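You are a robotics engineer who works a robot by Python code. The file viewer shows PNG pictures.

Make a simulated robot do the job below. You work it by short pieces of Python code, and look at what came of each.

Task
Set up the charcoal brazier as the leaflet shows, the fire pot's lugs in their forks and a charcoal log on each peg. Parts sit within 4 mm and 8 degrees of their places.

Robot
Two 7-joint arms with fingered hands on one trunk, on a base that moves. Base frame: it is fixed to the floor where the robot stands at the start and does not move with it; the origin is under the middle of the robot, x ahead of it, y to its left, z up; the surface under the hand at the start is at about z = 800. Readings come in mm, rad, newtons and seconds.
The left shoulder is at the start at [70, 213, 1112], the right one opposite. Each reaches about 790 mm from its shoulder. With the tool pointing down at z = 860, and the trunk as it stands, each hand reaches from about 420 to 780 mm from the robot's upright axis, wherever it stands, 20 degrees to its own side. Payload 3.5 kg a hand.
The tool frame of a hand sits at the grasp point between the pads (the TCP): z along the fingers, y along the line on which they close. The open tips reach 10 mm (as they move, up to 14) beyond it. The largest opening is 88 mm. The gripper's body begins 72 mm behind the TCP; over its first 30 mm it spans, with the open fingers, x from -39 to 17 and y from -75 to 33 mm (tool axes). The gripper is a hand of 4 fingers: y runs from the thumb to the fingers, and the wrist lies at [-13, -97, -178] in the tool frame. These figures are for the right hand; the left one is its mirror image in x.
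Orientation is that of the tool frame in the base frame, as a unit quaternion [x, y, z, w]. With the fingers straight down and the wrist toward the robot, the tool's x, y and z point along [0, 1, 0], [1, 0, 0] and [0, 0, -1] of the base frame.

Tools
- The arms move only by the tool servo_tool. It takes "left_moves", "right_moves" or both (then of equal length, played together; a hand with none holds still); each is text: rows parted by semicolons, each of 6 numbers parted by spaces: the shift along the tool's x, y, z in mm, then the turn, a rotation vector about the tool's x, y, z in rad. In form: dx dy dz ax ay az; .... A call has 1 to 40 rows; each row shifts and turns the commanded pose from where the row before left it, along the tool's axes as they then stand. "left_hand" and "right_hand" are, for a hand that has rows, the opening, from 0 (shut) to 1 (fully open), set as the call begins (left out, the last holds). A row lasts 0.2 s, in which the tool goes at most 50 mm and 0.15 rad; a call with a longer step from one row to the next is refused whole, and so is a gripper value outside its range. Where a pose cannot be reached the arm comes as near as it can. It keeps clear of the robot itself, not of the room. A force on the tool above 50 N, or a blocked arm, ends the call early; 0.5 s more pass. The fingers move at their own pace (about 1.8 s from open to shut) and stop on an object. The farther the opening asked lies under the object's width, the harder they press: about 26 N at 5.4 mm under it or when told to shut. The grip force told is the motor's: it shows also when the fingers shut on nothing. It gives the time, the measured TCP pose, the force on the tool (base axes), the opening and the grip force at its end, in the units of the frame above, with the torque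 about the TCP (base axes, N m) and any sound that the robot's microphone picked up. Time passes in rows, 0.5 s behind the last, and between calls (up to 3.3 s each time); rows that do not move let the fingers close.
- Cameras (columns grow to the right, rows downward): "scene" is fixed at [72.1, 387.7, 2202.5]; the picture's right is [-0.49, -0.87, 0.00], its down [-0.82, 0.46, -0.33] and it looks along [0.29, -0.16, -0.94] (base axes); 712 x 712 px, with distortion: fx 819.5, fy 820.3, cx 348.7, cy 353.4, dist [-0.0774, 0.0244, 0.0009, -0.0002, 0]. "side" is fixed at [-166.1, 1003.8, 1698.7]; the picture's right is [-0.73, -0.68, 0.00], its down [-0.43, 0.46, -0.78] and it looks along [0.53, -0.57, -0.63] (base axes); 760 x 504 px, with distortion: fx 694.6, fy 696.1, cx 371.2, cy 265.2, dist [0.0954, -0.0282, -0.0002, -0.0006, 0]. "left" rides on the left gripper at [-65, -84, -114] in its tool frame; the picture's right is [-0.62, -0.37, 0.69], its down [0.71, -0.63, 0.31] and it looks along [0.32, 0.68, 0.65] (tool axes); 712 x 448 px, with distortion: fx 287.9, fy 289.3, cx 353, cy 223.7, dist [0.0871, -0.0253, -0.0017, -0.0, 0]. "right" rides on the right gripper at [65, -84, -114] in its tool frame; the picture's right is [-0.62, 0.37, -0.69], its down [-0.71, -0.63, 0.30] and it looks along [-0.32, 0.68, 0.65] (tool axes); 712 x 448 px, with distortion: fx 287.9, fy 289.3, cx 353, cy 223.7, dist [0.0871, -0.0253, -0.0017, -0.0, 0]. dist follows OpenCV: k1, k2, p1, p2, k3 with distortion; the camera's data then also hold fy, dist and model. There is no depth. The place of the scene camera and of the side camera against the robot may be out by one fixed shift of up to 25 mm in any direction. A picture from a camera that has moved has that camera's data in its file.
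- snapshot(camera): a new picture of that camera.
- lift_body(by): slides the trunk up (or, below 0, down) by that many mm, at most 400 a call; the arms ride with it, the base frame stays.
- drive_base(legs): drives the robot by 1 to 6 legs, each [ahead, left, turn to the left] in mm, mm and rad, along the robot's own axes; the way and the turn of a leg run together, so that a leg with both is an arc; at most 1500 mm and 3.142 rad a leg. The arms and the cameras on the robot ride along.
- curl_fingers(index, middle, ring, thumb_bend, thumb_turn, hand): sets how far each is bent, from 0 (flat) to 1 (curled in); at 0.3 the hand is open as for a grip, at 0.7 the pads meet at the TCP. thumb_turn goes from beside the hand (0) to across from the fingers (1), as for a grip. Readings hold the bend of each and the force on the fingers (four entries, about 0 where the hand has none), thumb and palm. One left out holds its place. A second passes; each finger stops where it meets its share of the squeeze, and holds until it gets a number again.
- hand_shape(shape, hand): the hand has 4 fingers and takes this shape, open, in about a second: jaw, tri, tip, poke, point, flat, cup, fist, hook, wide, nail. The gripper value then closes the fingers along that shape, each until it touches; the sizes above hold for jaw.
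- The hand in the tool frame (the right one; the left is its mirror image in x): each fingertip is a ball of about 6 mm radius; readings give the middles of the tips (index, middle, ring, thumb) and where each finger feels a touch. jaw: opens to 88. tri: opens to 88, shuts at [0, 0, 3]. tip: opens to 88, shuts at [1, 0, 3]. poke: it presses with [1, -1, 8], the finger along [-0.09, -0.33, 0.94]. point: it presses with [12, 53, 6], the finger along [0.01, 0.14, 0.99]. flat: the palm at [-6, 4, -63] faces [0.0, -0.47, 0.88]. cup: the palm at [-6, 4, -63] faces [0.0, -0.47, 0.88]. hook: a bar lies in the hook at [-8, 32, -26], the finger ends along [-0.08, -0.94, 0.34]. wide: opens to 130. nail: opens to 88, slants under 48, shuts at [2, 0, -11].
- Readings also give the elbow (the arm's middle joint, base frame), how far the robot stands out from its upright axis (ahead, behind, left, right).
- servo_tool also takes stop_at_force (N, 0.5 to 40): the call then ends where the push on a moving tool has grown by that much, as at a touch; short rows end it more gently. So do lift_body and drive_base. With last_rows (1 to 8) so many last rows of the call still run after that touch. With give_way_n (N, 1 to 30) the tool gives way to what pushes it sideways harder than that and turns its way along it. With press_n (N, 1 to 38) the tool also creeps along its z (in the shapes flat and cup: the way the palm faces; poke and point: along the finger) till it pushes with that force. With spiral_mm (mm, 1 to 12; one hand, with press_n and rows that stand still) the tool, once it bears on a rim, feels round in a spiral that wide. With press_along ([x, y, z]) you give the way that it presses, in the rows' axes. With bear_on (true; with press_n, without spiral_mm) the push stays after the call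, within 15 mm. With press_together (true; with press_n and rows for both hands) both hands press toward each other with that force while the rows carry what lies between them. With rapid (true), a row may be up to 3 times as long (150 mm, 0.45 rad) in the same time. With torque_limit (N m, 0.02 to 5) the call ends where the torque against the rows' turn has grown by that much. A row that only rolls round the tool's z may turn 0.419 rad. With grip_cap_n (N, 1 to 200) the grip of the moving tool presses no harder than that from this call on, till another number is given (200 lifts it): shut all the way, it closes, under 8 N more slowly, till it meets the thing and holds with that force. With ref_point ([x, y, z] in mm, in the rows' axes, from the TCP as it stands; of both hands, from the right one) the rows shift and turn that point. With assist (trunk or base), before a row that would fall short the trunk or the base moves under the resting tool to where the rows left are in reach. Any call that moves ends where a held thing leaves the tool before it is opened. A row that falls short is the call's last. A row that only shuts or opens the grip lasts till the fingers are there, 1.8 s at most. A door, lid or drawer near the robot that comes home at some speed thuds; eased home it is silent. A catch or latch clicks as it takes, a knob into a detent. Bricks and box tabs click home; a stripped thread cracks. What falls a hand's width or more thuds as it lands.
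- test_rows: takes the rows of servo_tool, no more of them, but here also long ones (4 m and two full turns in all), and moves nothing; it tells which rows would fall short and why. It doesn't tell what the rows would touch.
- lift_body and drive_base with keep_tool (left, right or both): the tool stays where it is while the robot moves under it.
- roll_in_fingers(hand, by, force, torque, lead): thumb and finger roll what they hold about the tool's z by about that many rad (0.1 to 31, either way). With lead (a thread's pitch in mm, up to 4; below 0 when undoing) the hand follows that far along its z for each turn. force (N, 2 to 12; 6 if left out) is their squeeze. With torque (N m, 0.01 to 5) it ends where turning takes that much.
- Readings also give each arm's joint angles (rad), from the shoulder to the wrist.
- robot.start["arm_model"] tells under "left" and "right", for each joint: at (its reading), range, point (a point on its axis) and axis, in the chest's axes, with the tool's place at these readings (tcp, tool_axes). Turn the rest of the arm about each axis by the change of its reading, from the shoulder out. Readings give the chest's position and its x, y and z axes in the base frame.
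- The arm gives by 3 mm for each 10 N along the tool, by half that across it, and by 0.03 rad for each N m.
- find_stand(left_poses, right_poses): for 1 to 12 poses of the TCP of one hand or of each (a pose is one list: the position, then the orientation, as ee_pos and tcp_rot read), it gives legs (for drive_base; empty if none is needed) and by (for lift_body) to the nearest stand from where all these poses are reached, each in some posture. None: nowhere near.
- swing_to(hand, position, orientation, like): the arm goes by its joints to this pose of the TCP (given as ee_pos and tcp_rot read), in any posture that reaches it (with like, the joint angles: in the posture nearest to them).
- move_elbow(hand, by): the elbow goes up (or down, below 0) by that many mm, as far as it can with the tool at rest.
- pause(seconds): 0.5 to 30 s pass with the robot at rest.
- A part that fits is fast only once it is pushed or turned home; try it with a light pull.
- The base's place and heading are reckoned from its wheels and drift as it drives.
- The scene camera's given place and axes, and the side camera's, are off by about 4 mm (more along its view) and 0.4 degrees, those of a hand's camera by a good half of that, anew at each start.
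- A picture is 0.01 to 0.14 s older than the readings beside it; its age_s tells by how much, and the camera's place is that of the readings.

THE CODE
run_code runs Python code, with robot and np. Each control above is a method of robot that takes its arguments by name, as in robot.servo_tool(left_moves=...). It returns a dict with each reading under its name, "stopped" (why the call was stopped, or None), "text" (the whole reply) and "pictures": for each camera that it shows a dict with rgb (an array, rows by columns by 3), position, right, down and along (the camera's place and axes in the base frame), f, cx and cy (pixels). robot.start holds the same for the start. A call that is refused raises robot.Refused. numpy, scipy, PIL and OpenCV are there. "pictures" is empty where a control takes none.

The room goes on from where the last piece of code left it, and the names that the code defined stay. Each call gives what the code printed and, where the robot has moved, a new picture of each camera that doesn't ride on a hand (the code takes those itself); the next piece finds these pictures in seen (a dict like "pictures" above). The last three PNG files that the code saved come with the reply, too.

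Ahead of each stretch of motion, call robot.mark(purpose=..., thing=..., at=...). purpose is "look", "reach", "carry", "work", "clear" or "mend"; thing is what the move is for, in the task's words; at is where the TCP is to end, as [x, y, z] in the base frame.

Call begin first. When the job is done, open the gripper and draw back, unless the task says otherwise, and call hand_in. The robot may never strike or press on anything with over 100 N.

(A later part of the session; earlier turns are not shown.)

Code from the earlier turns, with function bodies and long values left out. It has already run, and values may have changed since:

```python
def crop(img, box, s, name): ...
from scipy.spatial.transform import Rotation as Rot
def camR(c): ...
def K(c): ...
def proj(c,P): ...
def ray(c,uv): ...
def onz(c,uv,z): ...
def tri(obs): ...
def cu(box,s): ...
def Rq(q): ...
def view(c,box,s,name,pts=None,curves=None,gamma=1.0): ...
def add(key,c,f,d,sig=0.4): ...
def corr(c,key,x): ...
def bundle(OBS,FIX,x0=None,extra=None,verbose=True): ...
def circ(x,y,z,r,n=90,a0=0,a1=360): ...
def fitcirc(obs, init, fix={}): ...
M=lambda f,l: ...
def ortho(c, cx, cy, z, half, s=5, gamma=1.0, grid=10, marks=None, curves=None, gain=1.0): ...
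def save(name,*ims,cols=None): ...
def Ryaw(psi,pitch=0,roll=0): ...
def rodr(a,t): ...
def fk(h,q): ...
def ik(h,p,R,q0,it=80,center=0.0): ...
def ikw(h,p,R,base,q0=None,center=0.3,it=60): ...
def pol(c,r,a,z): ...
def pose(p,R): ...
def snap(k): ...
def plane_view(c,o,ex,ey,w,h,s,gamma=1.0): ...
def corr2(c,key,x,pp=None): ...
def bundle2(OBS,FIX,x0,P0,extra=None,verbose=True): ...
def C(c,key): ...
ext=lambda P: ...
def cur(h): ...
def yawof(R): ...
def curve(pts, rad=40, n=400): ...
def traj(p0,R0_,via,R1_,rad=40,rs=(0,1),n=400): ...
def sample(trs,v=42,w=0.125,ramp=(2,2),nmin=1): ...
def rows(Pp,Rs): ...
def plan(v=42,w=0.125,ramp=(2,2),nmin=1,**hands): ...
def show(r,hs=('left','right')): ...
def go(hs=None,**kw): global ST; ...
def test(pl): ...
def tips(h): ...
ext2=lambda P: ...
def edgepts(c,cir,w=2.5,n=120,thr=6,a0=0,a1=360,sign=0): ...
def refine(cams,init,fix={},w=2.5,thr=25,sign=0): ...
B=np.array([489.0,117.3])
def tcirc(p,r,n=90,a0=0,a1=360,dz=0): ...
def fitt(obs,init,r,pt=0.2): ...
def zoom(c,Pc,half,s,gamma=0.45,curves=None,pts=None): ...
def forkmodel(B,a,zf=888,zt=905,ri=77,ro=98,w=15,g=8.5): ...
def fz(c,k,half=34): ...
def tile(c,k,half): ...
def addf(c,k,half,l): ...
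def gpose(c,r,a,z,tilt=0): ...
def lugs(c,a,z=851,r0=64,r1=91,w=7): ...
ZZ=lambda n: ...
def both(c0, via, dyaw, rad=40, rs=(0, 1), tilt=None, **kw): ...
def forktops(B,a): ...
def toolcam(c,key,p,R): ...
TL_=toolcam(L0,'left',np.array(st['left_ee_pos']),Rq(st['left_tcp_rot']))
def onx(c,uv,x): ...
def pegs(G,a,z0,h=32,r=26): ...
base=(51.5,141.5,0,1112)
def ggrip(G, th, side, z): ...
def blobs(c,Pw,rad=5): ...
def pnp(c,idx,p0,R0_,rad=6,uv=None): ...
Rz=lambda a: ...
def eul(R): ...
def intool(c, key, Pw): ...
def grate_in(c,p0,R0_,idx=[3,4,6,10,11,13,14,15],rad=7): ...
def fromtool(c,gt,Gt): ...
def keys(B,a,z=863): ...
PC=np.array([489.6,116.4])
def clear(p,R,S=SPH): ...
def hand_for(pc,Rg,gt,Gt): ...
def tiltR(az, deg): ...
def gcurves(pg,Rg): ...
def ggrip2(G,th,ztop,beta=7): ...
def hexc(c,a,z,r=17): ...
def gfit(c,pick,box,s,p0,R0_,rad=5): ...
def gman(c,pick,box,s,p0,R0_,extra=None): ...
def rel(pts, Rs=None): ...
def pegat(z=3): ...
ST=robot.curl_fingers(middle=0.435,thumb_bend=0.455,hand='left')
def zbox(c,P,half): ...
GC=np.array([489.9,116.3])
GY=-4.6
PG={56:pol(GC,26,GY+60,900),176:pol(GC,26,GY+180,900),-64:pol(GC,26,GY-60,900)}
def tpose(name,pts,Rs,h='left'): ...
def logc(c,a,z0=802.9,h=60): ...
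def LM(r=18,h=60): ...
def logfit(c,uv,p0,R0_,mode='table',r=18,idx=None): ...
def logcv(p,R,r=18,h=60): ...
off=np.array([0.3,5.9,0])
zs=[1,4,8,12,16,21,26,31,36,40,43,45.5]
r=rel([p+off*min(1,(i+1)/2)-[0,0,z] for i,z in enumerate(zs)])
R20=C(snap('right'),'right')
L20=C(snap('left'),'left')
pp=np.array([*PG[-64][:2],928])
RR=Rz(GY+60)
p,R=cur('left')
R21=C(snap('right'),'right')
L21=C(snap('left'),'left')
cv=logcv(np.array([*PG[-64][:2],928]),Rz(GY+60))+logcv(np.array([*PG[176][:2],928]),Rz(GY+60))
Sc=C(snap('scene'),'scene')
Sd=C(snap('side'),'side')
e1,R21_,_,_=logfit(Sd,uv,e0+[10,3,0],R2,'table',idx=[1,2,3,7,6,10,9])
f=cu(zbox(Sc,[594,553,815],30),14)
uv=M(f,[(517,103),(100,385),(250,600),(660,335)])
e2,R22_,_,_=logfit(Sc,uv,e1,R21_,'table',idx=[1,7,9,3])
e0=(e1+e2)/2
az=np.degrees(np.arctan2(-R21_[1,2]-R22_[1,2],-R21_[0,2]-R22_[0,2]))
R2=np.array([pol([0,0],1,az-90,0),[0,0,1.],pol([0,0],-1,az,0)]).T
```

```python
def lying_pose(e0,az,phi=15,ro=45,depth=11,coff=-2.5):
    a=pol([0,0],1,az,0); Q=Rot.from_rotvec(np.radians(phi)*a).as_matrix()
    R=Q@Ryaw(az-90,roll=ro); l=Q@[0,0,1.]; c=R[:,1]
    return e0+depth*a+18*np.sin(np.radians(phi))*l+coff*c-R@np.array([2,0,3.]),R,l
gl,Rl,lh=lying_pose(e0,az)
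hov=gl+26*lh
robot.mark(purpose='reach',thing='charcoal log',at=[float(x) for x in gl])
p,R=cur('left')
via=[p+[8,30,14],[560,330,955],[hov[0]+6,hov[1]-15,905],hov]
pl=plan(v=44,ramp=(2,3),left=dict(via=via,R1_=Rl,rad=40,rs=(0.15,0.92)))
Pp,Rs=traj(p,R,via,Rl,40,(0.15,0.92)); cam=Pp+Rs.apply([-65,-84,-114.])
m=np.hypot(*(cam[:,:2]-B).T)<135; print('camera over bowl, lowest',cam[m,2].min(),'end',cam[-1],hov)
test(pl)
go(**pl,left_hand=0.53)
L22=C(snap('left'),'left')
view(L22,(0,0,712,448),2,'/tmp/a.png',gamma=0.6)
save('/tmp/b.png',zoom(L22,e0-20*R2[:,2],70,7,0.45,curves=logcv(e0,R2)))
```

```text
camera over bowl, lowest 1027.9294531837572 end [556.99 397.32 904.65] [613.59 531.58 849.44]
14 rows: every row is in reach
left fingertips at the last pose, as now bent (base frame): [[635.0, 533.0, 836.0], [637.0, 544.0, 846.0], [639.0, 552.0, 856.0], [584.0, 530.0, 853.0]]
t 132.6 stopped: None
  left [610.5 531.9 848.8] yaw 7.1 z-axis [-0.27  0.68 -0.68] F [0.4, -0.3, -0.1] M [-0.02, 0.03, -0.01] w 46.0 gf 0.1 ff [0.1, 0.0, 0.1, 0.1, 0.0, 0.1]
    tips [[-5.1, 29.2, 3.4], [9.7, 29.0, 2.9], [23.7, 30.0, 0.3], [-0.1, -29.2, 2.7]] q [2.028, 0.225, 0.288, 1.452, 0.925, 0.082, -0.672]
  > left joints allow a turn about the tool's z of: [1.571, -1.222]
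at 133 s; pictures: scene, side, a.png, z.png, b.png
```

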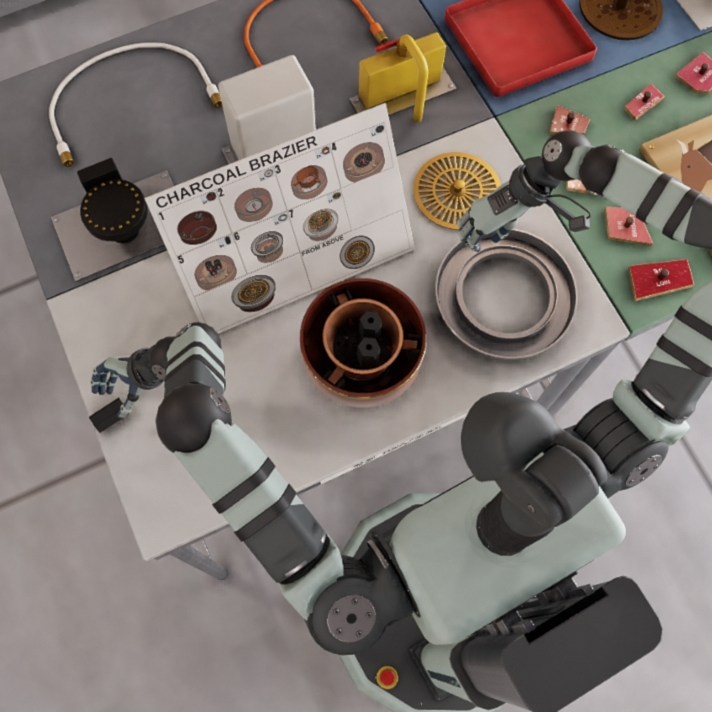

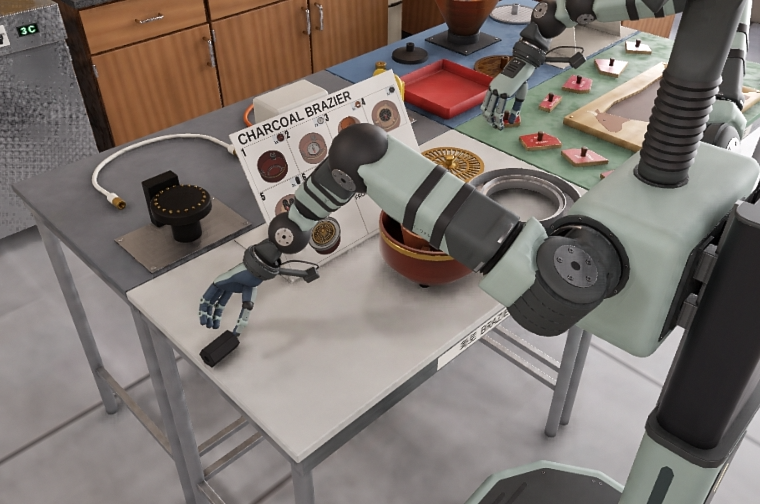

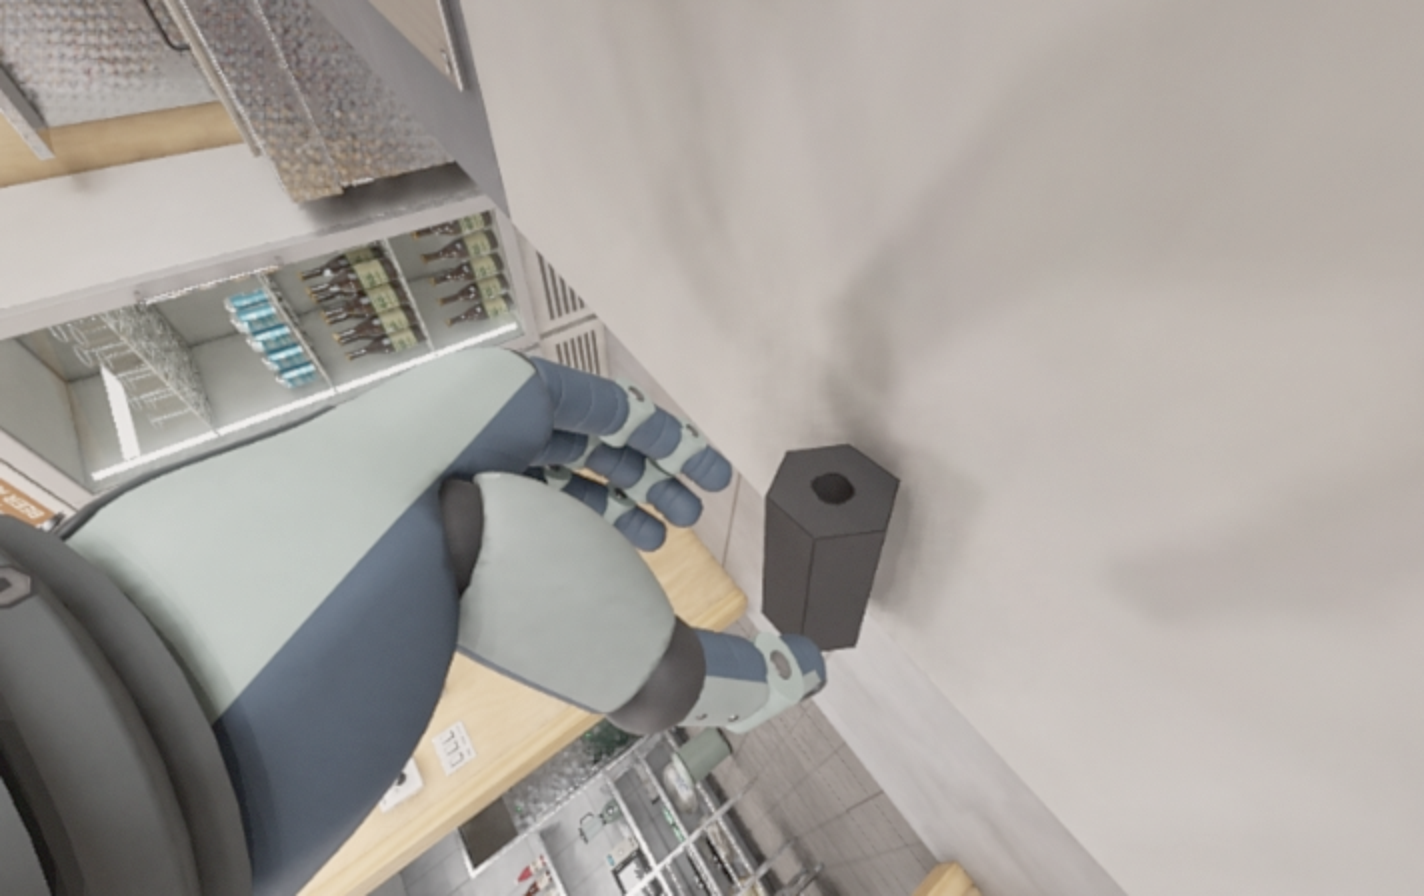

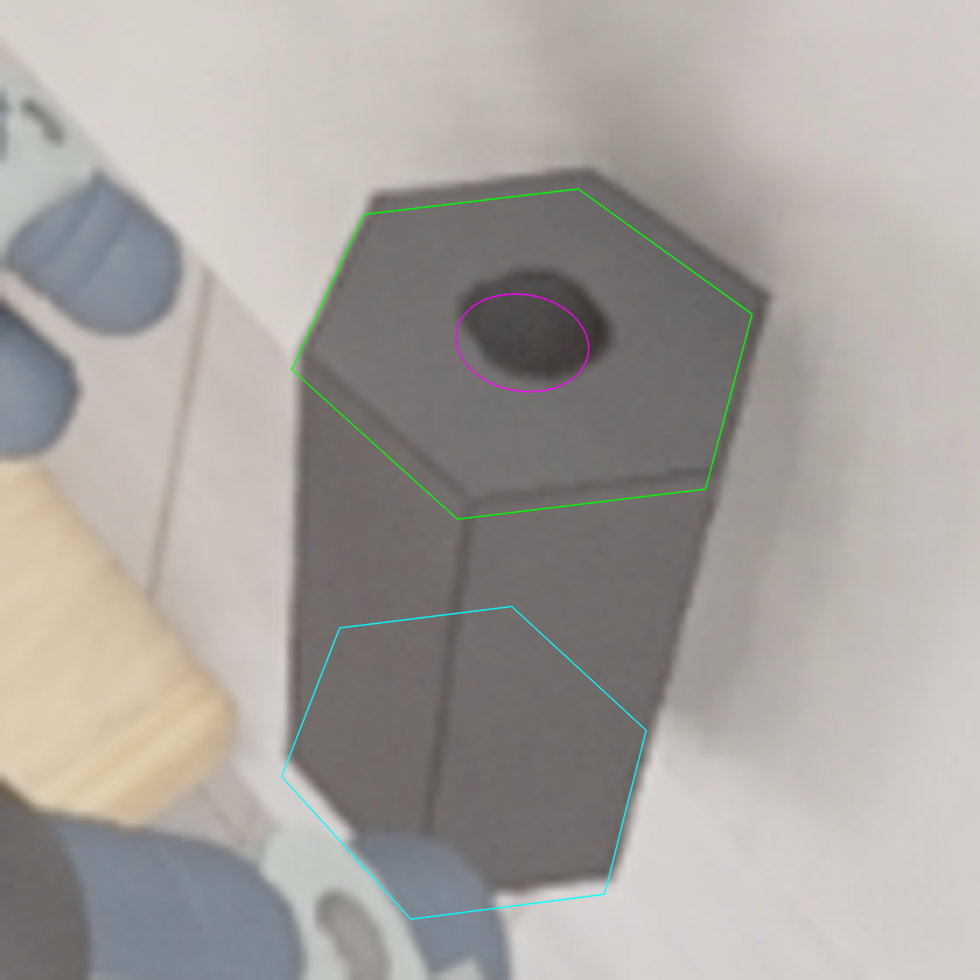

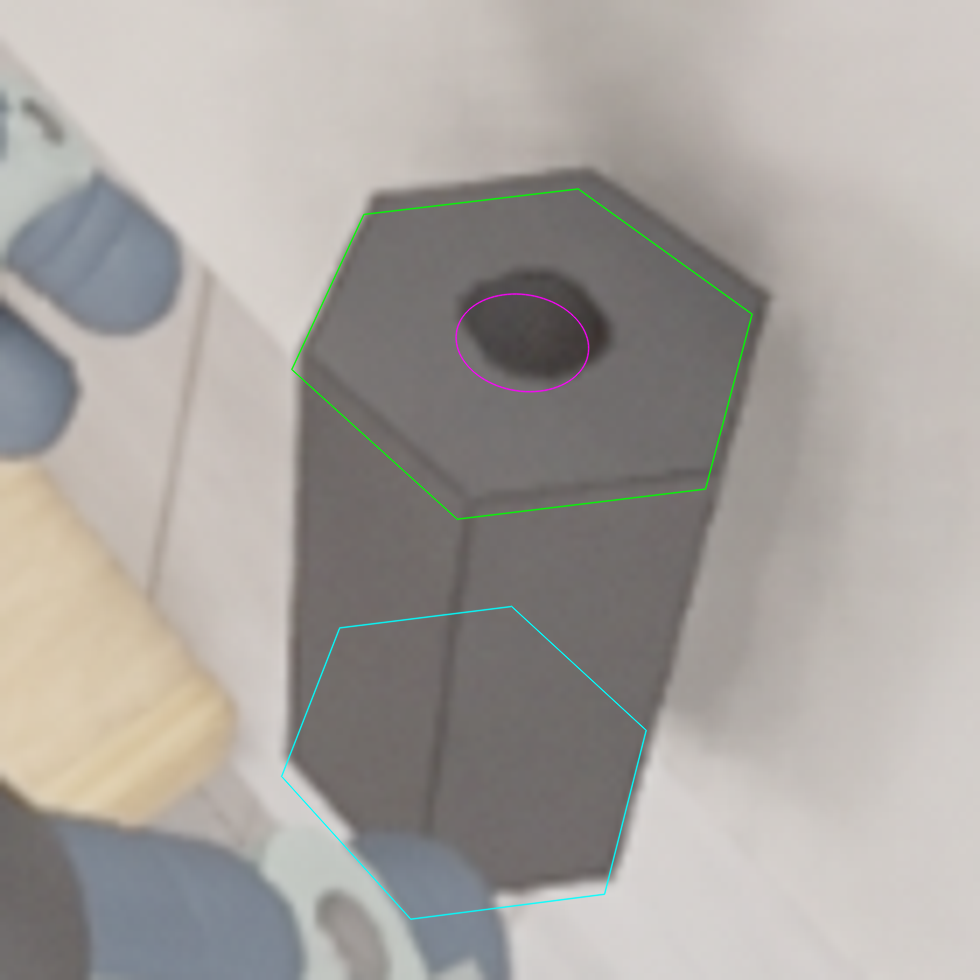

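```python
f=cu(zbox(L22,e0-20*R2[:,2],70),7)
uv=M(f,[(372,193),(591,166),(771,296),(716,470),(468,500),(304,352),(285,757),(617,879),(535,323)])
ea,Ra,lta,Lta=logfit(L22,uv,e0,R2,'z')
eb,Rb_,ltb,Ltb=logfit(L22,uv,e0,R2,'table')
ec,Rc,ltc,Ltc=logfit(L22,uv,e0,R2,'6')
p,R=cur('left')
for lt_,Lt_ in((lta,Lta),(ltb,Ltb),(ltc,Ltc)):
    e=p+R@lt_; a=-(R@Lt_[:,2]); azz=np.degrees(np.arctan2(a[1],a[0]))
    g,Rg_,l=lying_pose(e,azz); print(e.round(1),round(azz,1),'move',(g-p).round(1))
```

```text
log [0, 5, 4, 3, 2, 1, 7, 9, 12] [609.4 522.9 816.8] [ 0.    6.63 90.  ] r 18.4 rms 0.31 | in tool [-28.    5.   15.2] axis [-0.71 -0.01 -0.71] corner [ 0.18  0.96 -0.19]
log [0, 5, 4, 3, 2, 1, 7, 9, 12] [608.3 520.3 818.5] [ 0.    6.23 90.  ] r 17.9 rms 0.40 | in tool [-28.8   3.1  12.6] axis [-0.71 -0.02 -0.7 ] corner [ 0.17  0.96 -0.2 ]
log [0, 5, 4, 3, 2, 1, 7, 9, 12] [608.5 520.9 818.1] [-0.21  6.4  89.59] r 18.0 rms 0.31 | in tool [-28.6   3.6  13.2] axis [-0.7  -0.01 -0.71] corner [ 0.17  0.97 -0.19]
[608.4 522.6 818. ] 96.5 move [ -4.  -2. -25.]
[607.3 520.  819.7] 96.1 move [ -5.   -4.6 -23.2]
[607.5 520.6 819.4] 96.3 move [ -4.8  -4.  -23.6]
at 133 s; pictures: none, as the robot has not moved
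```

```python
p,R=cur('left')
mv=np.array([-4.6,-3.8,-23.8]); side_=mv+23.8/lh[2]*lh   # part across the way in
pts=[p+side_*min(1,u*3)+(-23.8/lh[2]*lh)*u for u in(0.17,0.38,0.59,0.78,0.92,1.0)]
go(left_moves=rel(pts),stop_at_force=2.5)
if ST['stopped'] is None: go(left_moves=ZZ(4),left_hand=0.27,grip_cap_n=9)
L23=C(snap('left'),'left')
save('/tmp/b.png',zoom(L23,eb-20*R2[:,2],75,7,0.45,curves=logcv(ec,Rc)))
```

```text
t 134.2 stopped: None
  left [606.8 528.7 825.6] yaw 7.3 z-axis [-0.27  0.68 -0.68] F [0.4, -0.1, -0.2] M [0.0, 0.04, 0.0] w 46.0 gf 0.0 ff [0.0, 0.0, 0.0, 0.1, 0.0, 0.0]
    tips [[-5.1, 29.2, 3.4], [9.7, 29.0, 2.9], [23.7, 30.0, 0.3], [-0.1, -29.2, 2.7]] q [1.974, 0.215, 0.288, 1.445, 0.915, 0.112, -0.637]
  > left joints allow a turn about the tool's z of: [1.571, -1.222]
t 135.8 stopped: None
  left [606.3 529.1 825.2] yaw 7.3 z-axis [-0.27  0.68 -0.68] F [-0.2, -1.1, -1.1] M [0.01, 0.01, 0.01] w 28.0 gf 9.0 ff [6.0, 1.3, 0.1, 0.0, 6.6, 0.1]
    tips [[-4.7, 20.0, 3.9], [8.8, 18.4, 3.3], [23.3, 15.0, 0.7], [-0.8, -20.7, 1.7]] q [1.974, 0.216, 0.288, 1.447, 0.915, 0.115, -0.635]
  > left_mean force: [-0.11, 0.0, 0.08]
  > left_touch: [[-5.3, 17.5, 3.2], [5.8, 15.6, 8.2], -, [-1.5, -15.2, 2.9]]
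  > right_mean force: [0.01, 0.01, -0.1]
  > left joints allow a turn about the tool's z of: [1.571, -1.222]
at 136 s; pictures: scene, side, z.png, b.png
```

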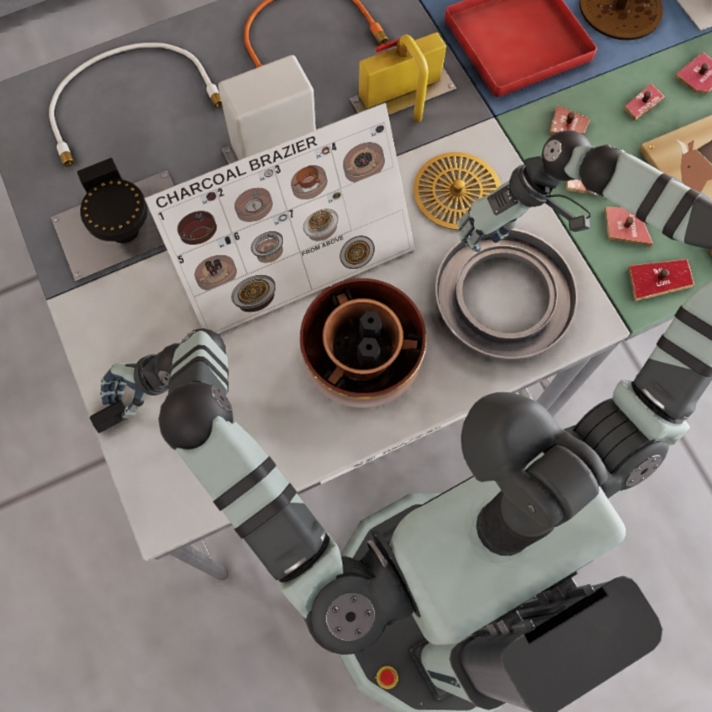

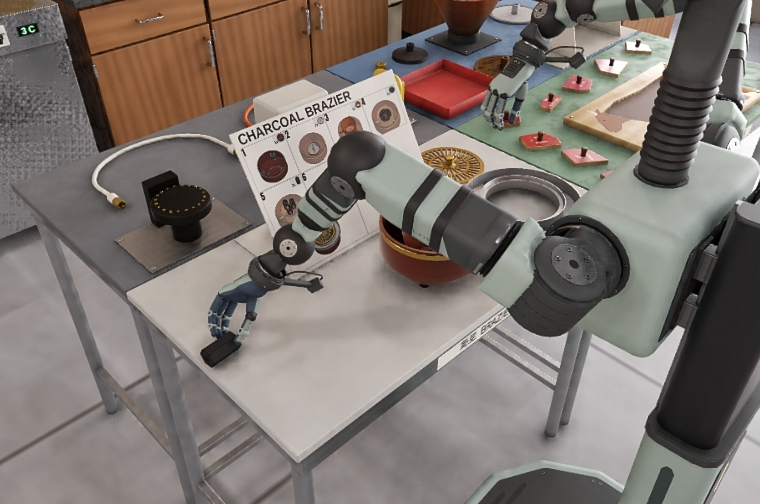

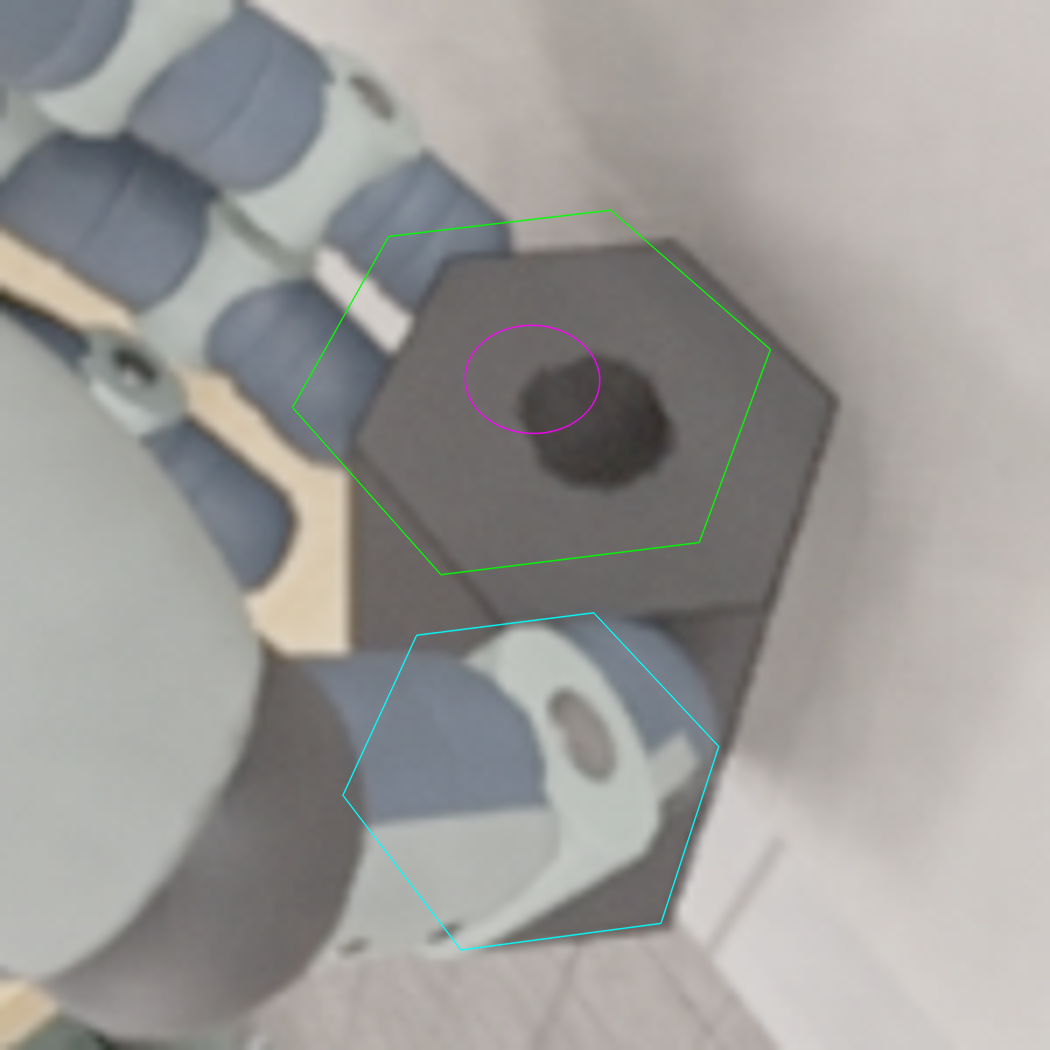

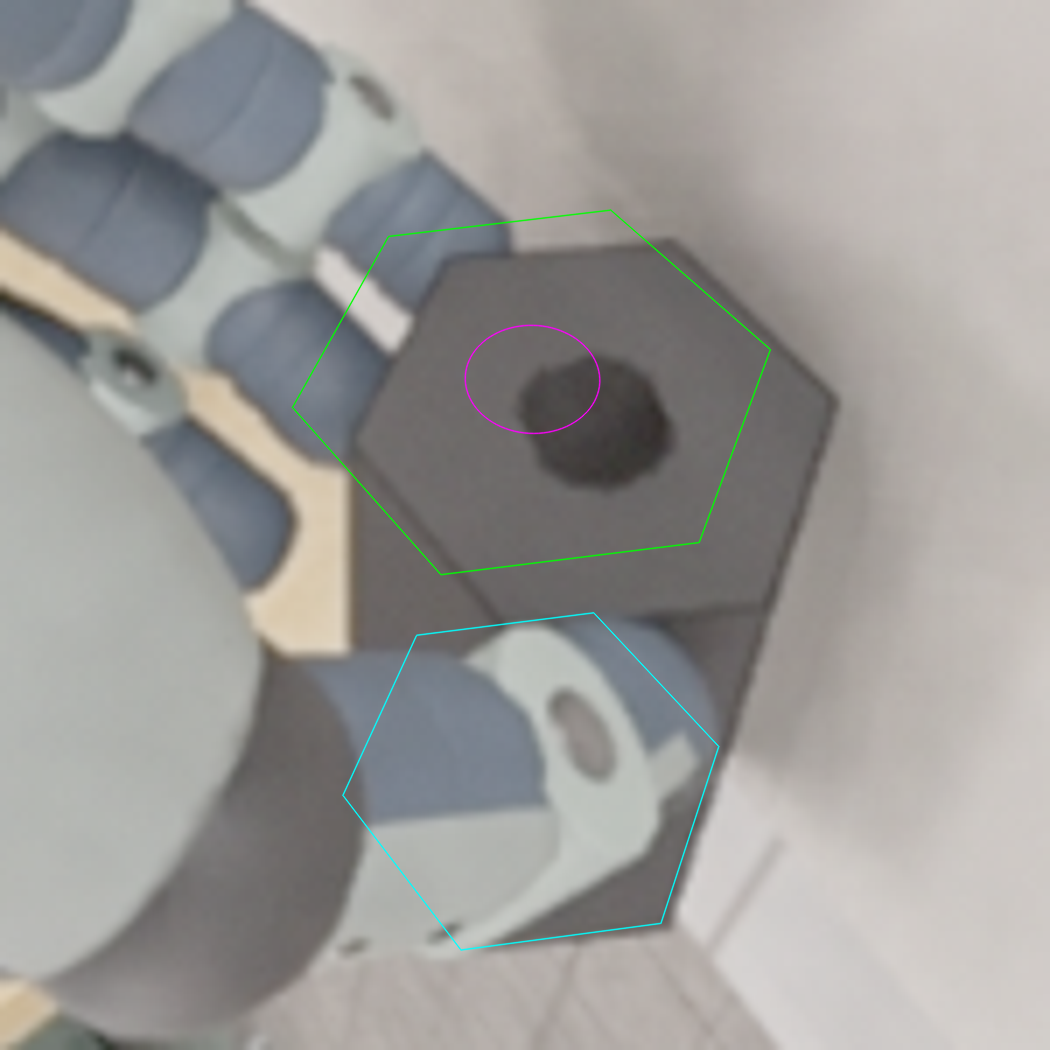

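```python
f=cu(zbox(L23,eb-20*R2[:,2],75),7)
uv=M(f,[(447,257),(672,238),(839,400),(768,605),(353,440),(595,421),(675,929)])
ec2,Rc2,lt,Lt=logfit(L23,uv,ec,Rc,'6',idx=[0,5,4,3,1,12,9])
print('tips in log frame',((np.array(ST['left_fingertips'])-lt)@Lt).round(1))
print('touch in log frame',((np.array([[-5.3,17.5,3.2],[5.8,15.6,8.2],[-1.5,-15.2,2.9]])-lt)@Lt).round(1))
save('/tmp/b.png',zoom(L23,eb-20*R2[:,2],75,7,0.45,curves=logcv(ec2,Rc2)))
```

```text
log [0, 5, 4, 3, 1, 12, 9] [602.7 520.1 817. ] [-0.87  1.56 89.52] r 18.0 rms 0.19 | in tool [-10.7  -2.8  -0. ] axis [-0.71 -0.1  -0.69] corner [ 0.11  0.96 -0.24]
tips in log frame [[ 21.6  -4.2  -9.2]
 [ 21.7   5.9 -18.3]
 [ 20.5  18.6 -26.5]
 [-16.6  10.1  -6.5]]
touch in log frame [[ 19.3  -3.5  -8.1]
 [ 17.4   1.2 -19.3]
 [-11.7   7.4  -7.4]]
at 136 s; pictures: z.png, b.png
```

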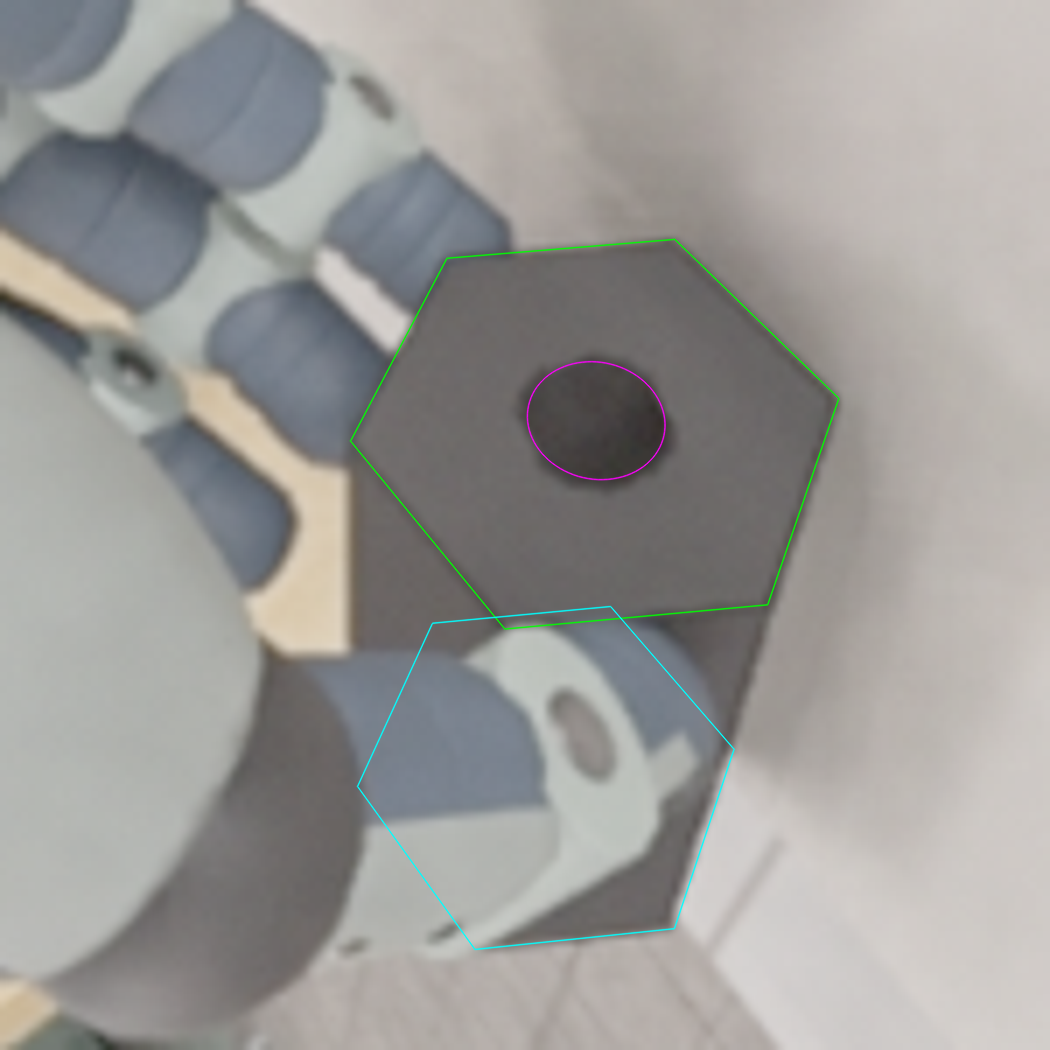

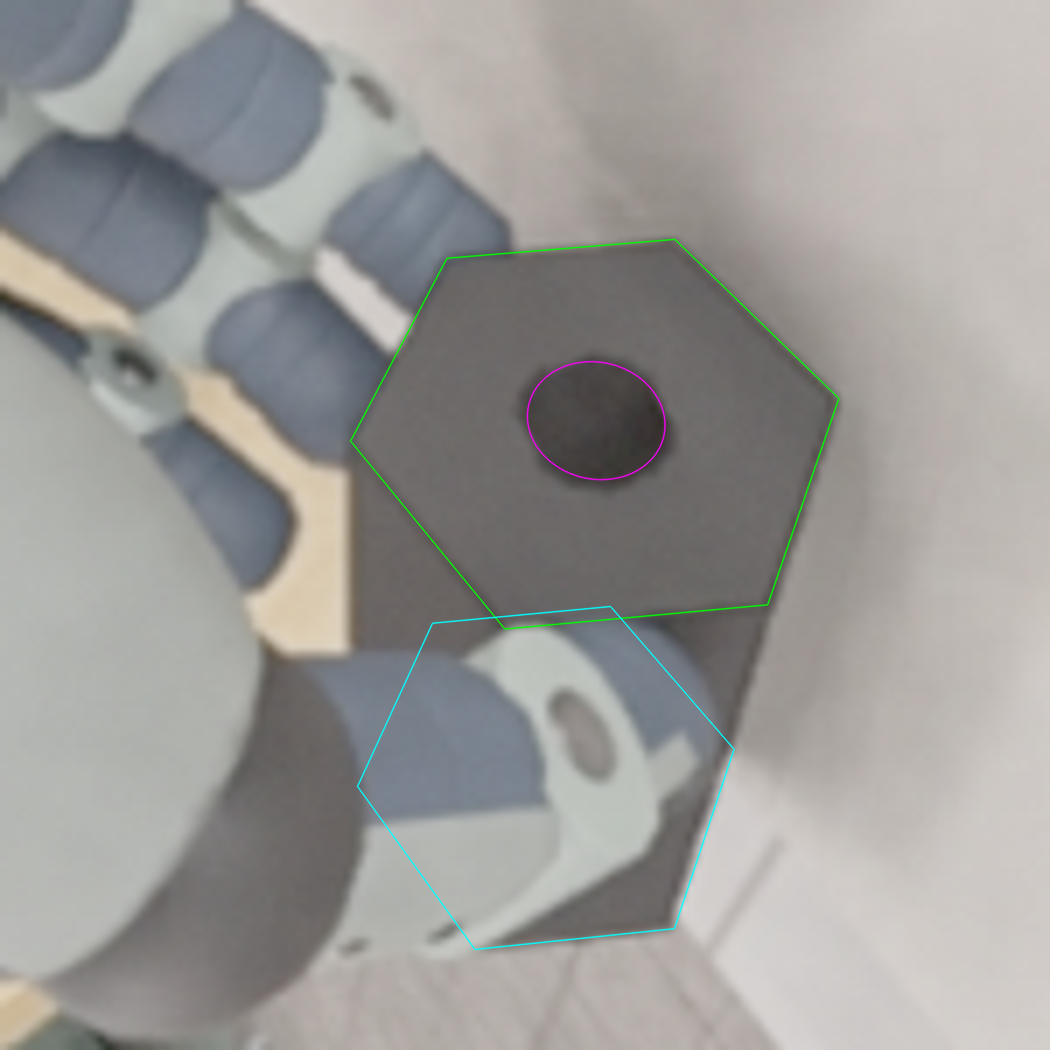

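```python
def handS(ti,tm,tr,tt):
    S=[]
    for x0,dx,t,dz in((-5,-1,ti,0),(9,1,tm,0),(23,5,tr,-2.3)):
        S+=[[x0,t,3+dz,5.5],[x0,t+3,7.5+dz,2.5],[x0+.15*dx,t+4,-4+dz,6],[x0+.3*dx,t+8,-11+dz,7.5],[x0+.5*dx,.7*t+19,-20+dz/2,6.5],[x0+.7*dx,.45*t+31,-31,8.5],[x0+dx,.2*t+29,-42,8],[x0+1.2*dx,26,-53,9.5]]
    S+=[[0,-tt,2.5,6.5],[-2,-tt-3,7.5,2.5],[0,-tt-6,-12,9.5],[0,-.6*tt-20,-28,9],[0,-38,-42,11]]
    S+=[[29,y,z,10] for y,z in((20,-72),(0,-80),(-25,-92),(-50,-102))]
    return np.array(S,float)
def hexd(q,c,a):
    d=np.max([(q[:,:2]-c)@pol([0,0],1,a+30+60*k,0)[:2] for k in range(6)],0)-15.6; dz=q[:,2]-928
    return np.where((d>0)&(dz>0),np.hypot(d,dz),np.maximum(d,dz))
def clr(p,R,S):
    W=S[:,:3]@R.T+p; r=np.hypot(*(W[:,:2]-PC).T); z=W[:,2]
    def wall(ri,ro):
        dr=np.maximum(ri-r,r-ro); dz=z-917
        return np.where((dr>0)&(dz>0),np.hypot(dr,dz),np.maximum(dr,dz))-S[:,3]
    return [round(float(x.min()),1) for x in(wall(60.7,66),wall(98,105),hexd(W,PG[176][:2],GY)-S[:,3],hexd(W,PG[-64][:2],GY)-S[:,3])]
lt=lt+1.2*(lt-TL_['position'])/np.linalg.norm(lt-TL_['position'])*0
for k in range(6):
    Rlog=Rz(GY+60*k)
    ph,Rh=hand_for([*PG[56][:2],928],Rlog,lt,Lt)
    if not -110<yawof(Rh)<50: continue
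    q=ikw('left',ph+[0,0,10],Rh,base,ST['left_joint angles'])
    print(k,'yaw %.0f'%yawof(Rh),Rh[:,2].round(2),ph.round(1),q[0].round(2),round(q[1],1),round(q[2],2))
    for up in(0,5,10,15): print('    up',up,'closed',clr(ph+[0,0,up],Rh,handS(20,18.5,15,20.7)),'open',clr(ph+[0,0,up],Rh,handS(25.5,25.5,25.5,25.5)))
```

```text
0 yaw -19 [-0.3  -0.66 -0.69] [509.  144.  920.1] [ 2.    0.69  0.89  2.01  0.17 -0.   -0.27] 0.0 0.5
    up 0 closed [-6.6, 2.6, 11.7, 20.2] open [-6.7, -0.0, 11.7, 22.3]
    up 5 closed [-6.6, 4.4, 11.7, 20.2] open [-6.7, 2.0, 11.7, 22.3]
    up 10 closed [-5.2, 7.7, 11.7, 20.2] open [-6.7, 5.6, 11.7, 22.4]
    up 15 closed [-2.3, 11.6, 12.8, 21.0] open [-3.4, 9.9, 12.9, 23.0]
1 yaw 41 [ 0.42 -0.59 -0.69] [501.3 144.6 920.1] [ 2.31 -0.12  0.9   2.3   1.1   0.6   1.83] 0.0 0.21
    up 0 closed [-9.8, 4.8, -5.7, 11.7] open [-6.6, 1.1, -6.0, 11.7]
    up 5 closed [-9.8, 6.3, -1.2, 11.7] open [-6.6, 3.0, -1.2, 11.7]
    up 10 closed [-5.0, 9.2, 3.7, 11.7] open [-6.6, 6.3, -0.5, 11.7]
    up 15 closed [-0.7, 12.9, 5.8, 12.8] open [-3.6, 10.5, 2.9, 12.9]
5 yaw -79 [-0.72 -0.07 -0.69] [512.3 137.1 920.1] [ 1.82  0.23  0.94  1.13  0.3  -1.24 -1.01] 0.0 0.63
    up 0 closed [-6.4, 11.3, 20.2, 0.8] open [-8.4, 11.3, 22.3, -2.6]
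    up 5 closed [-4.9, 15.5, 20.2, 0.9] open [-5.6, 15.5, 22.3, -2.6]
    up 10 closed [0.1, 19.8, 20.2, 2.7] open [-2.0, 19.3, 22.4, -2.6]
    up 15 closed [3.1, 23.4, 21.0, 3.6] open [0.9, 22.2, 23.0, 0.2]
at 136 s; pictures: none, as the robot has not moved
```

```python
Rlog=Rz(GY+300)
ph,Rh=hand_for([*PG[56][:2],928],Rlog,lt,Lt)
S=handS(20,18.5,15,20.7); 
for up in(12,16):
    W=S[:,:3]@Rh.T+ph+[0,0,up]; r=np.hypot(*(W[:,:2]-PC).T)
    print(up,np.c_[r,W[:,2]-S[:,3]][16:24].round(0).tolist(),np.c_[r,W[:,2]-S[:,3]][8:16].round(0).tolist())
p,R=cur('left')
robot.mark(purpose='carry',thing='charcoal log',at=[float(ph[0]),float(ph[1]),float(ph[2]+16)])
hv=ph+[0,0,32+9]
via=[p+[0,-4,30],[585,430,925],[545,290,1003],[hv[0],hv[1],1003],hv]
pl=plan(v=40,w=0.13,ramp=(3,3),left=dict(via=via,R1_=Rh,rad=26,rs=(0.05,0.78)))
Pp,Rs=traj(p,R,via,Rh,26,(0.05,0.78))
LV=LM()@Lt.T+lt
pts=np.vstack([LV,S[:,:3],[[-65,-84,-114],[13,-97,-178]]])
Wp=Pp[:,None,:]+np.einsum('nij,kj->nki',Rs.as_matrix(),pts)
r=np.linalg.norm(Wp[...,:2]-PC,axis=2)
print('lowest over bowl ring',Wp[...,2][(r<112)&(r>55)].min(),'lowest',Wp[5:,:13,2].min(),'max x',Wp[...,0].max())
lf=(657+(Wp[...,2]-803)*0.56-Wp[...,0])*0.87; print('leaflet gap',lf[Wp[...,1]<365].min())
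test(pl)
```

```text
12 [[42.0, 908.0], [39.0, 908.0], [47.0, 912.0], [53.0, 914.0], [61.0, 919.0], [70.0, 922.0], [78.0, 930.0], [85.0, 936.0]] [[30.0, 916.0], [27.0, 916.0], [36.0, 920.0], [42.0, 923.0], [50.0, 929.0], [60.0, 934.0], [66.0, 943.0], [73.0, 949.0]]
16 [[42.0, 912.0], [39.0, 912.0], [47.0, 916.0], [53.0, 918.0], [61.0, 923.0], [70.0, 926.0], [78.0, 934.0], [85.0, 940.0]] [[30.0, 920.0], [27.0, 920.0], [36.0, 924.0], [42.0, 927.0], [50.0, 933.0], [60.0, 938.0], [66.0, 947.0], [73.0, 953.0]]
lowest over bowl ring 948.2846829757043 lowest 808.6210102968145 max x 653.3545285452855
leaflet gap 107.76834477564383
21 rows: every row is in reach
left fingertips at the last pose, as now bent (base frame): [[510.0, 115.0, 960.0], [519.0, 120.0, 950.0], [530.0, 126.0, 943.0], [507.0, 155.0, 961.0]]
at 136 s; pictures: scene, side
```

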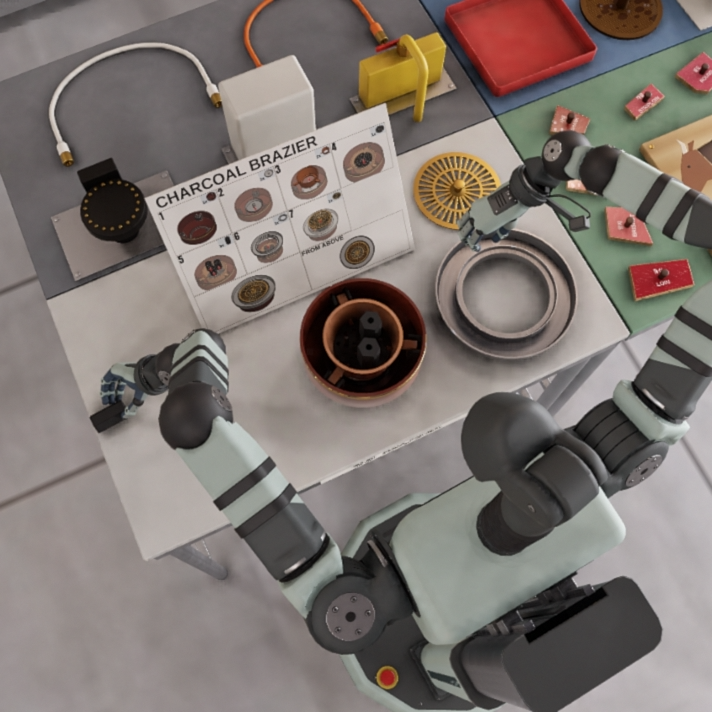

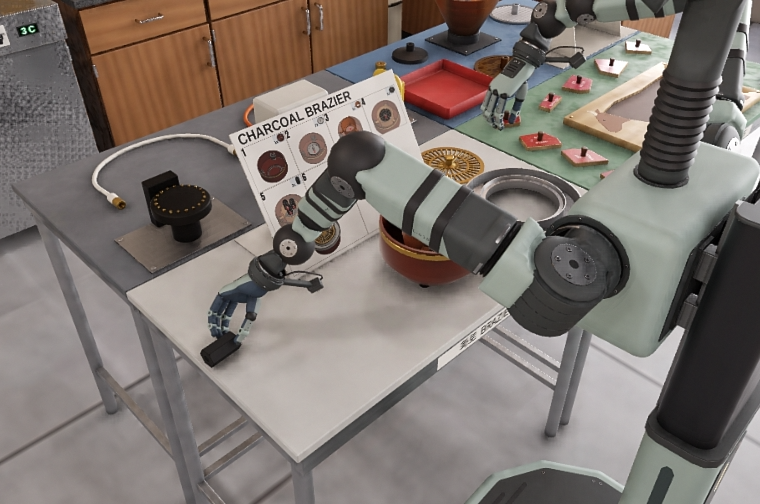

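```python
p,R=cur('left')
via=[p+[0,-6,32],[585,450,885],[556,345,890]]
pl=plan(v=30,w=0.135,ramp=(2,2),left=dict(via=via,R1_=Rh,rad=26,rs=(0.08,1.0)))
Pp,Rs=traj(p,R,via,Rh,26,(0.08,1.0))
Wp=Pp[:,None,:]+np.einsum('nij,kj->nki',Rs.as_matrix(),pts)
r=np.linalg.norm(Wp[...,:2]-PC,axis=2); lf=(657+(Wp[...,2]-803)*0.56-Wp[...,0])*0.87
print('nearest to bowl',r.min(),'lowest',Wp[40:,:,2].min(),'camera',Wp[:,-2,2].min(),'leaflet gap',lf[Wp[...,1]<365].min())
test(pl)
go(**pl)
L24=C(snap('left'),'left'); pp,RR=fromtool(L24,lt,Lt)
save('/tmp/b.png',zoom(L24,pp-20*RR[:,2],75,7,0.45,curves=logcv(pp,RR)))
```

```text
nearest to bowl 211.78283444409925 lowest 822.3778899321144 camera 880.4298522985231 leaflet gap 74.74762853493986
17 rows: left hand would fall short: row 16 (row 16: the arm would meet the robot's body; short by 7.0 mm and 0.035 rad; the last pose is in reach with the trunk moved by -50.0 mm; with assist the robot looks for a place from which the rows are in reach)
left fingertips at the last pose, as now bent (base frame): [[554.0, 323.0, 889.0], [563.0, 328.0, 879.0], [574.0, 334.0, 871.0], [551.0, 363.0, 890.0]]
t 140.5 stopped: None
  left [561.1 357.8 889.5] yaw -76.6 z-axis [-0.69 -0.06 -0.72] F [0.7, 0.1, 0.0] M [-0.01, -0.01, 0.0] w 25.7 gf 9.4 ff [5.9, 0.7, 0.1, 0.0, 6.0, 0.1]
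    tips [[-4.7, 20.0, 3.9], [9.1, 16.8, 1.1], [22.4, 13.9, -0.4], [0.2, -18.7, 2.2]] q [1.674, 0.45, 0.569, 0.716, -0.511, -1.641, -0.674]
  > left_touch: [[-4.1, 16.9, 3.1], [5.8, 14.1, 9.4], -, [-0.9, -15.2, 3.3]]
  > left hand out of reach, approached as far as the arm can: row 16 (row 16: the arm would meet the robot's body; short by 7.0 mm and 0.035 rad)
  > left joints allow a turn about the tool's z of: [0.0, -2.443]
at 141 s; pictures: scene, side, z.png, b.png
```

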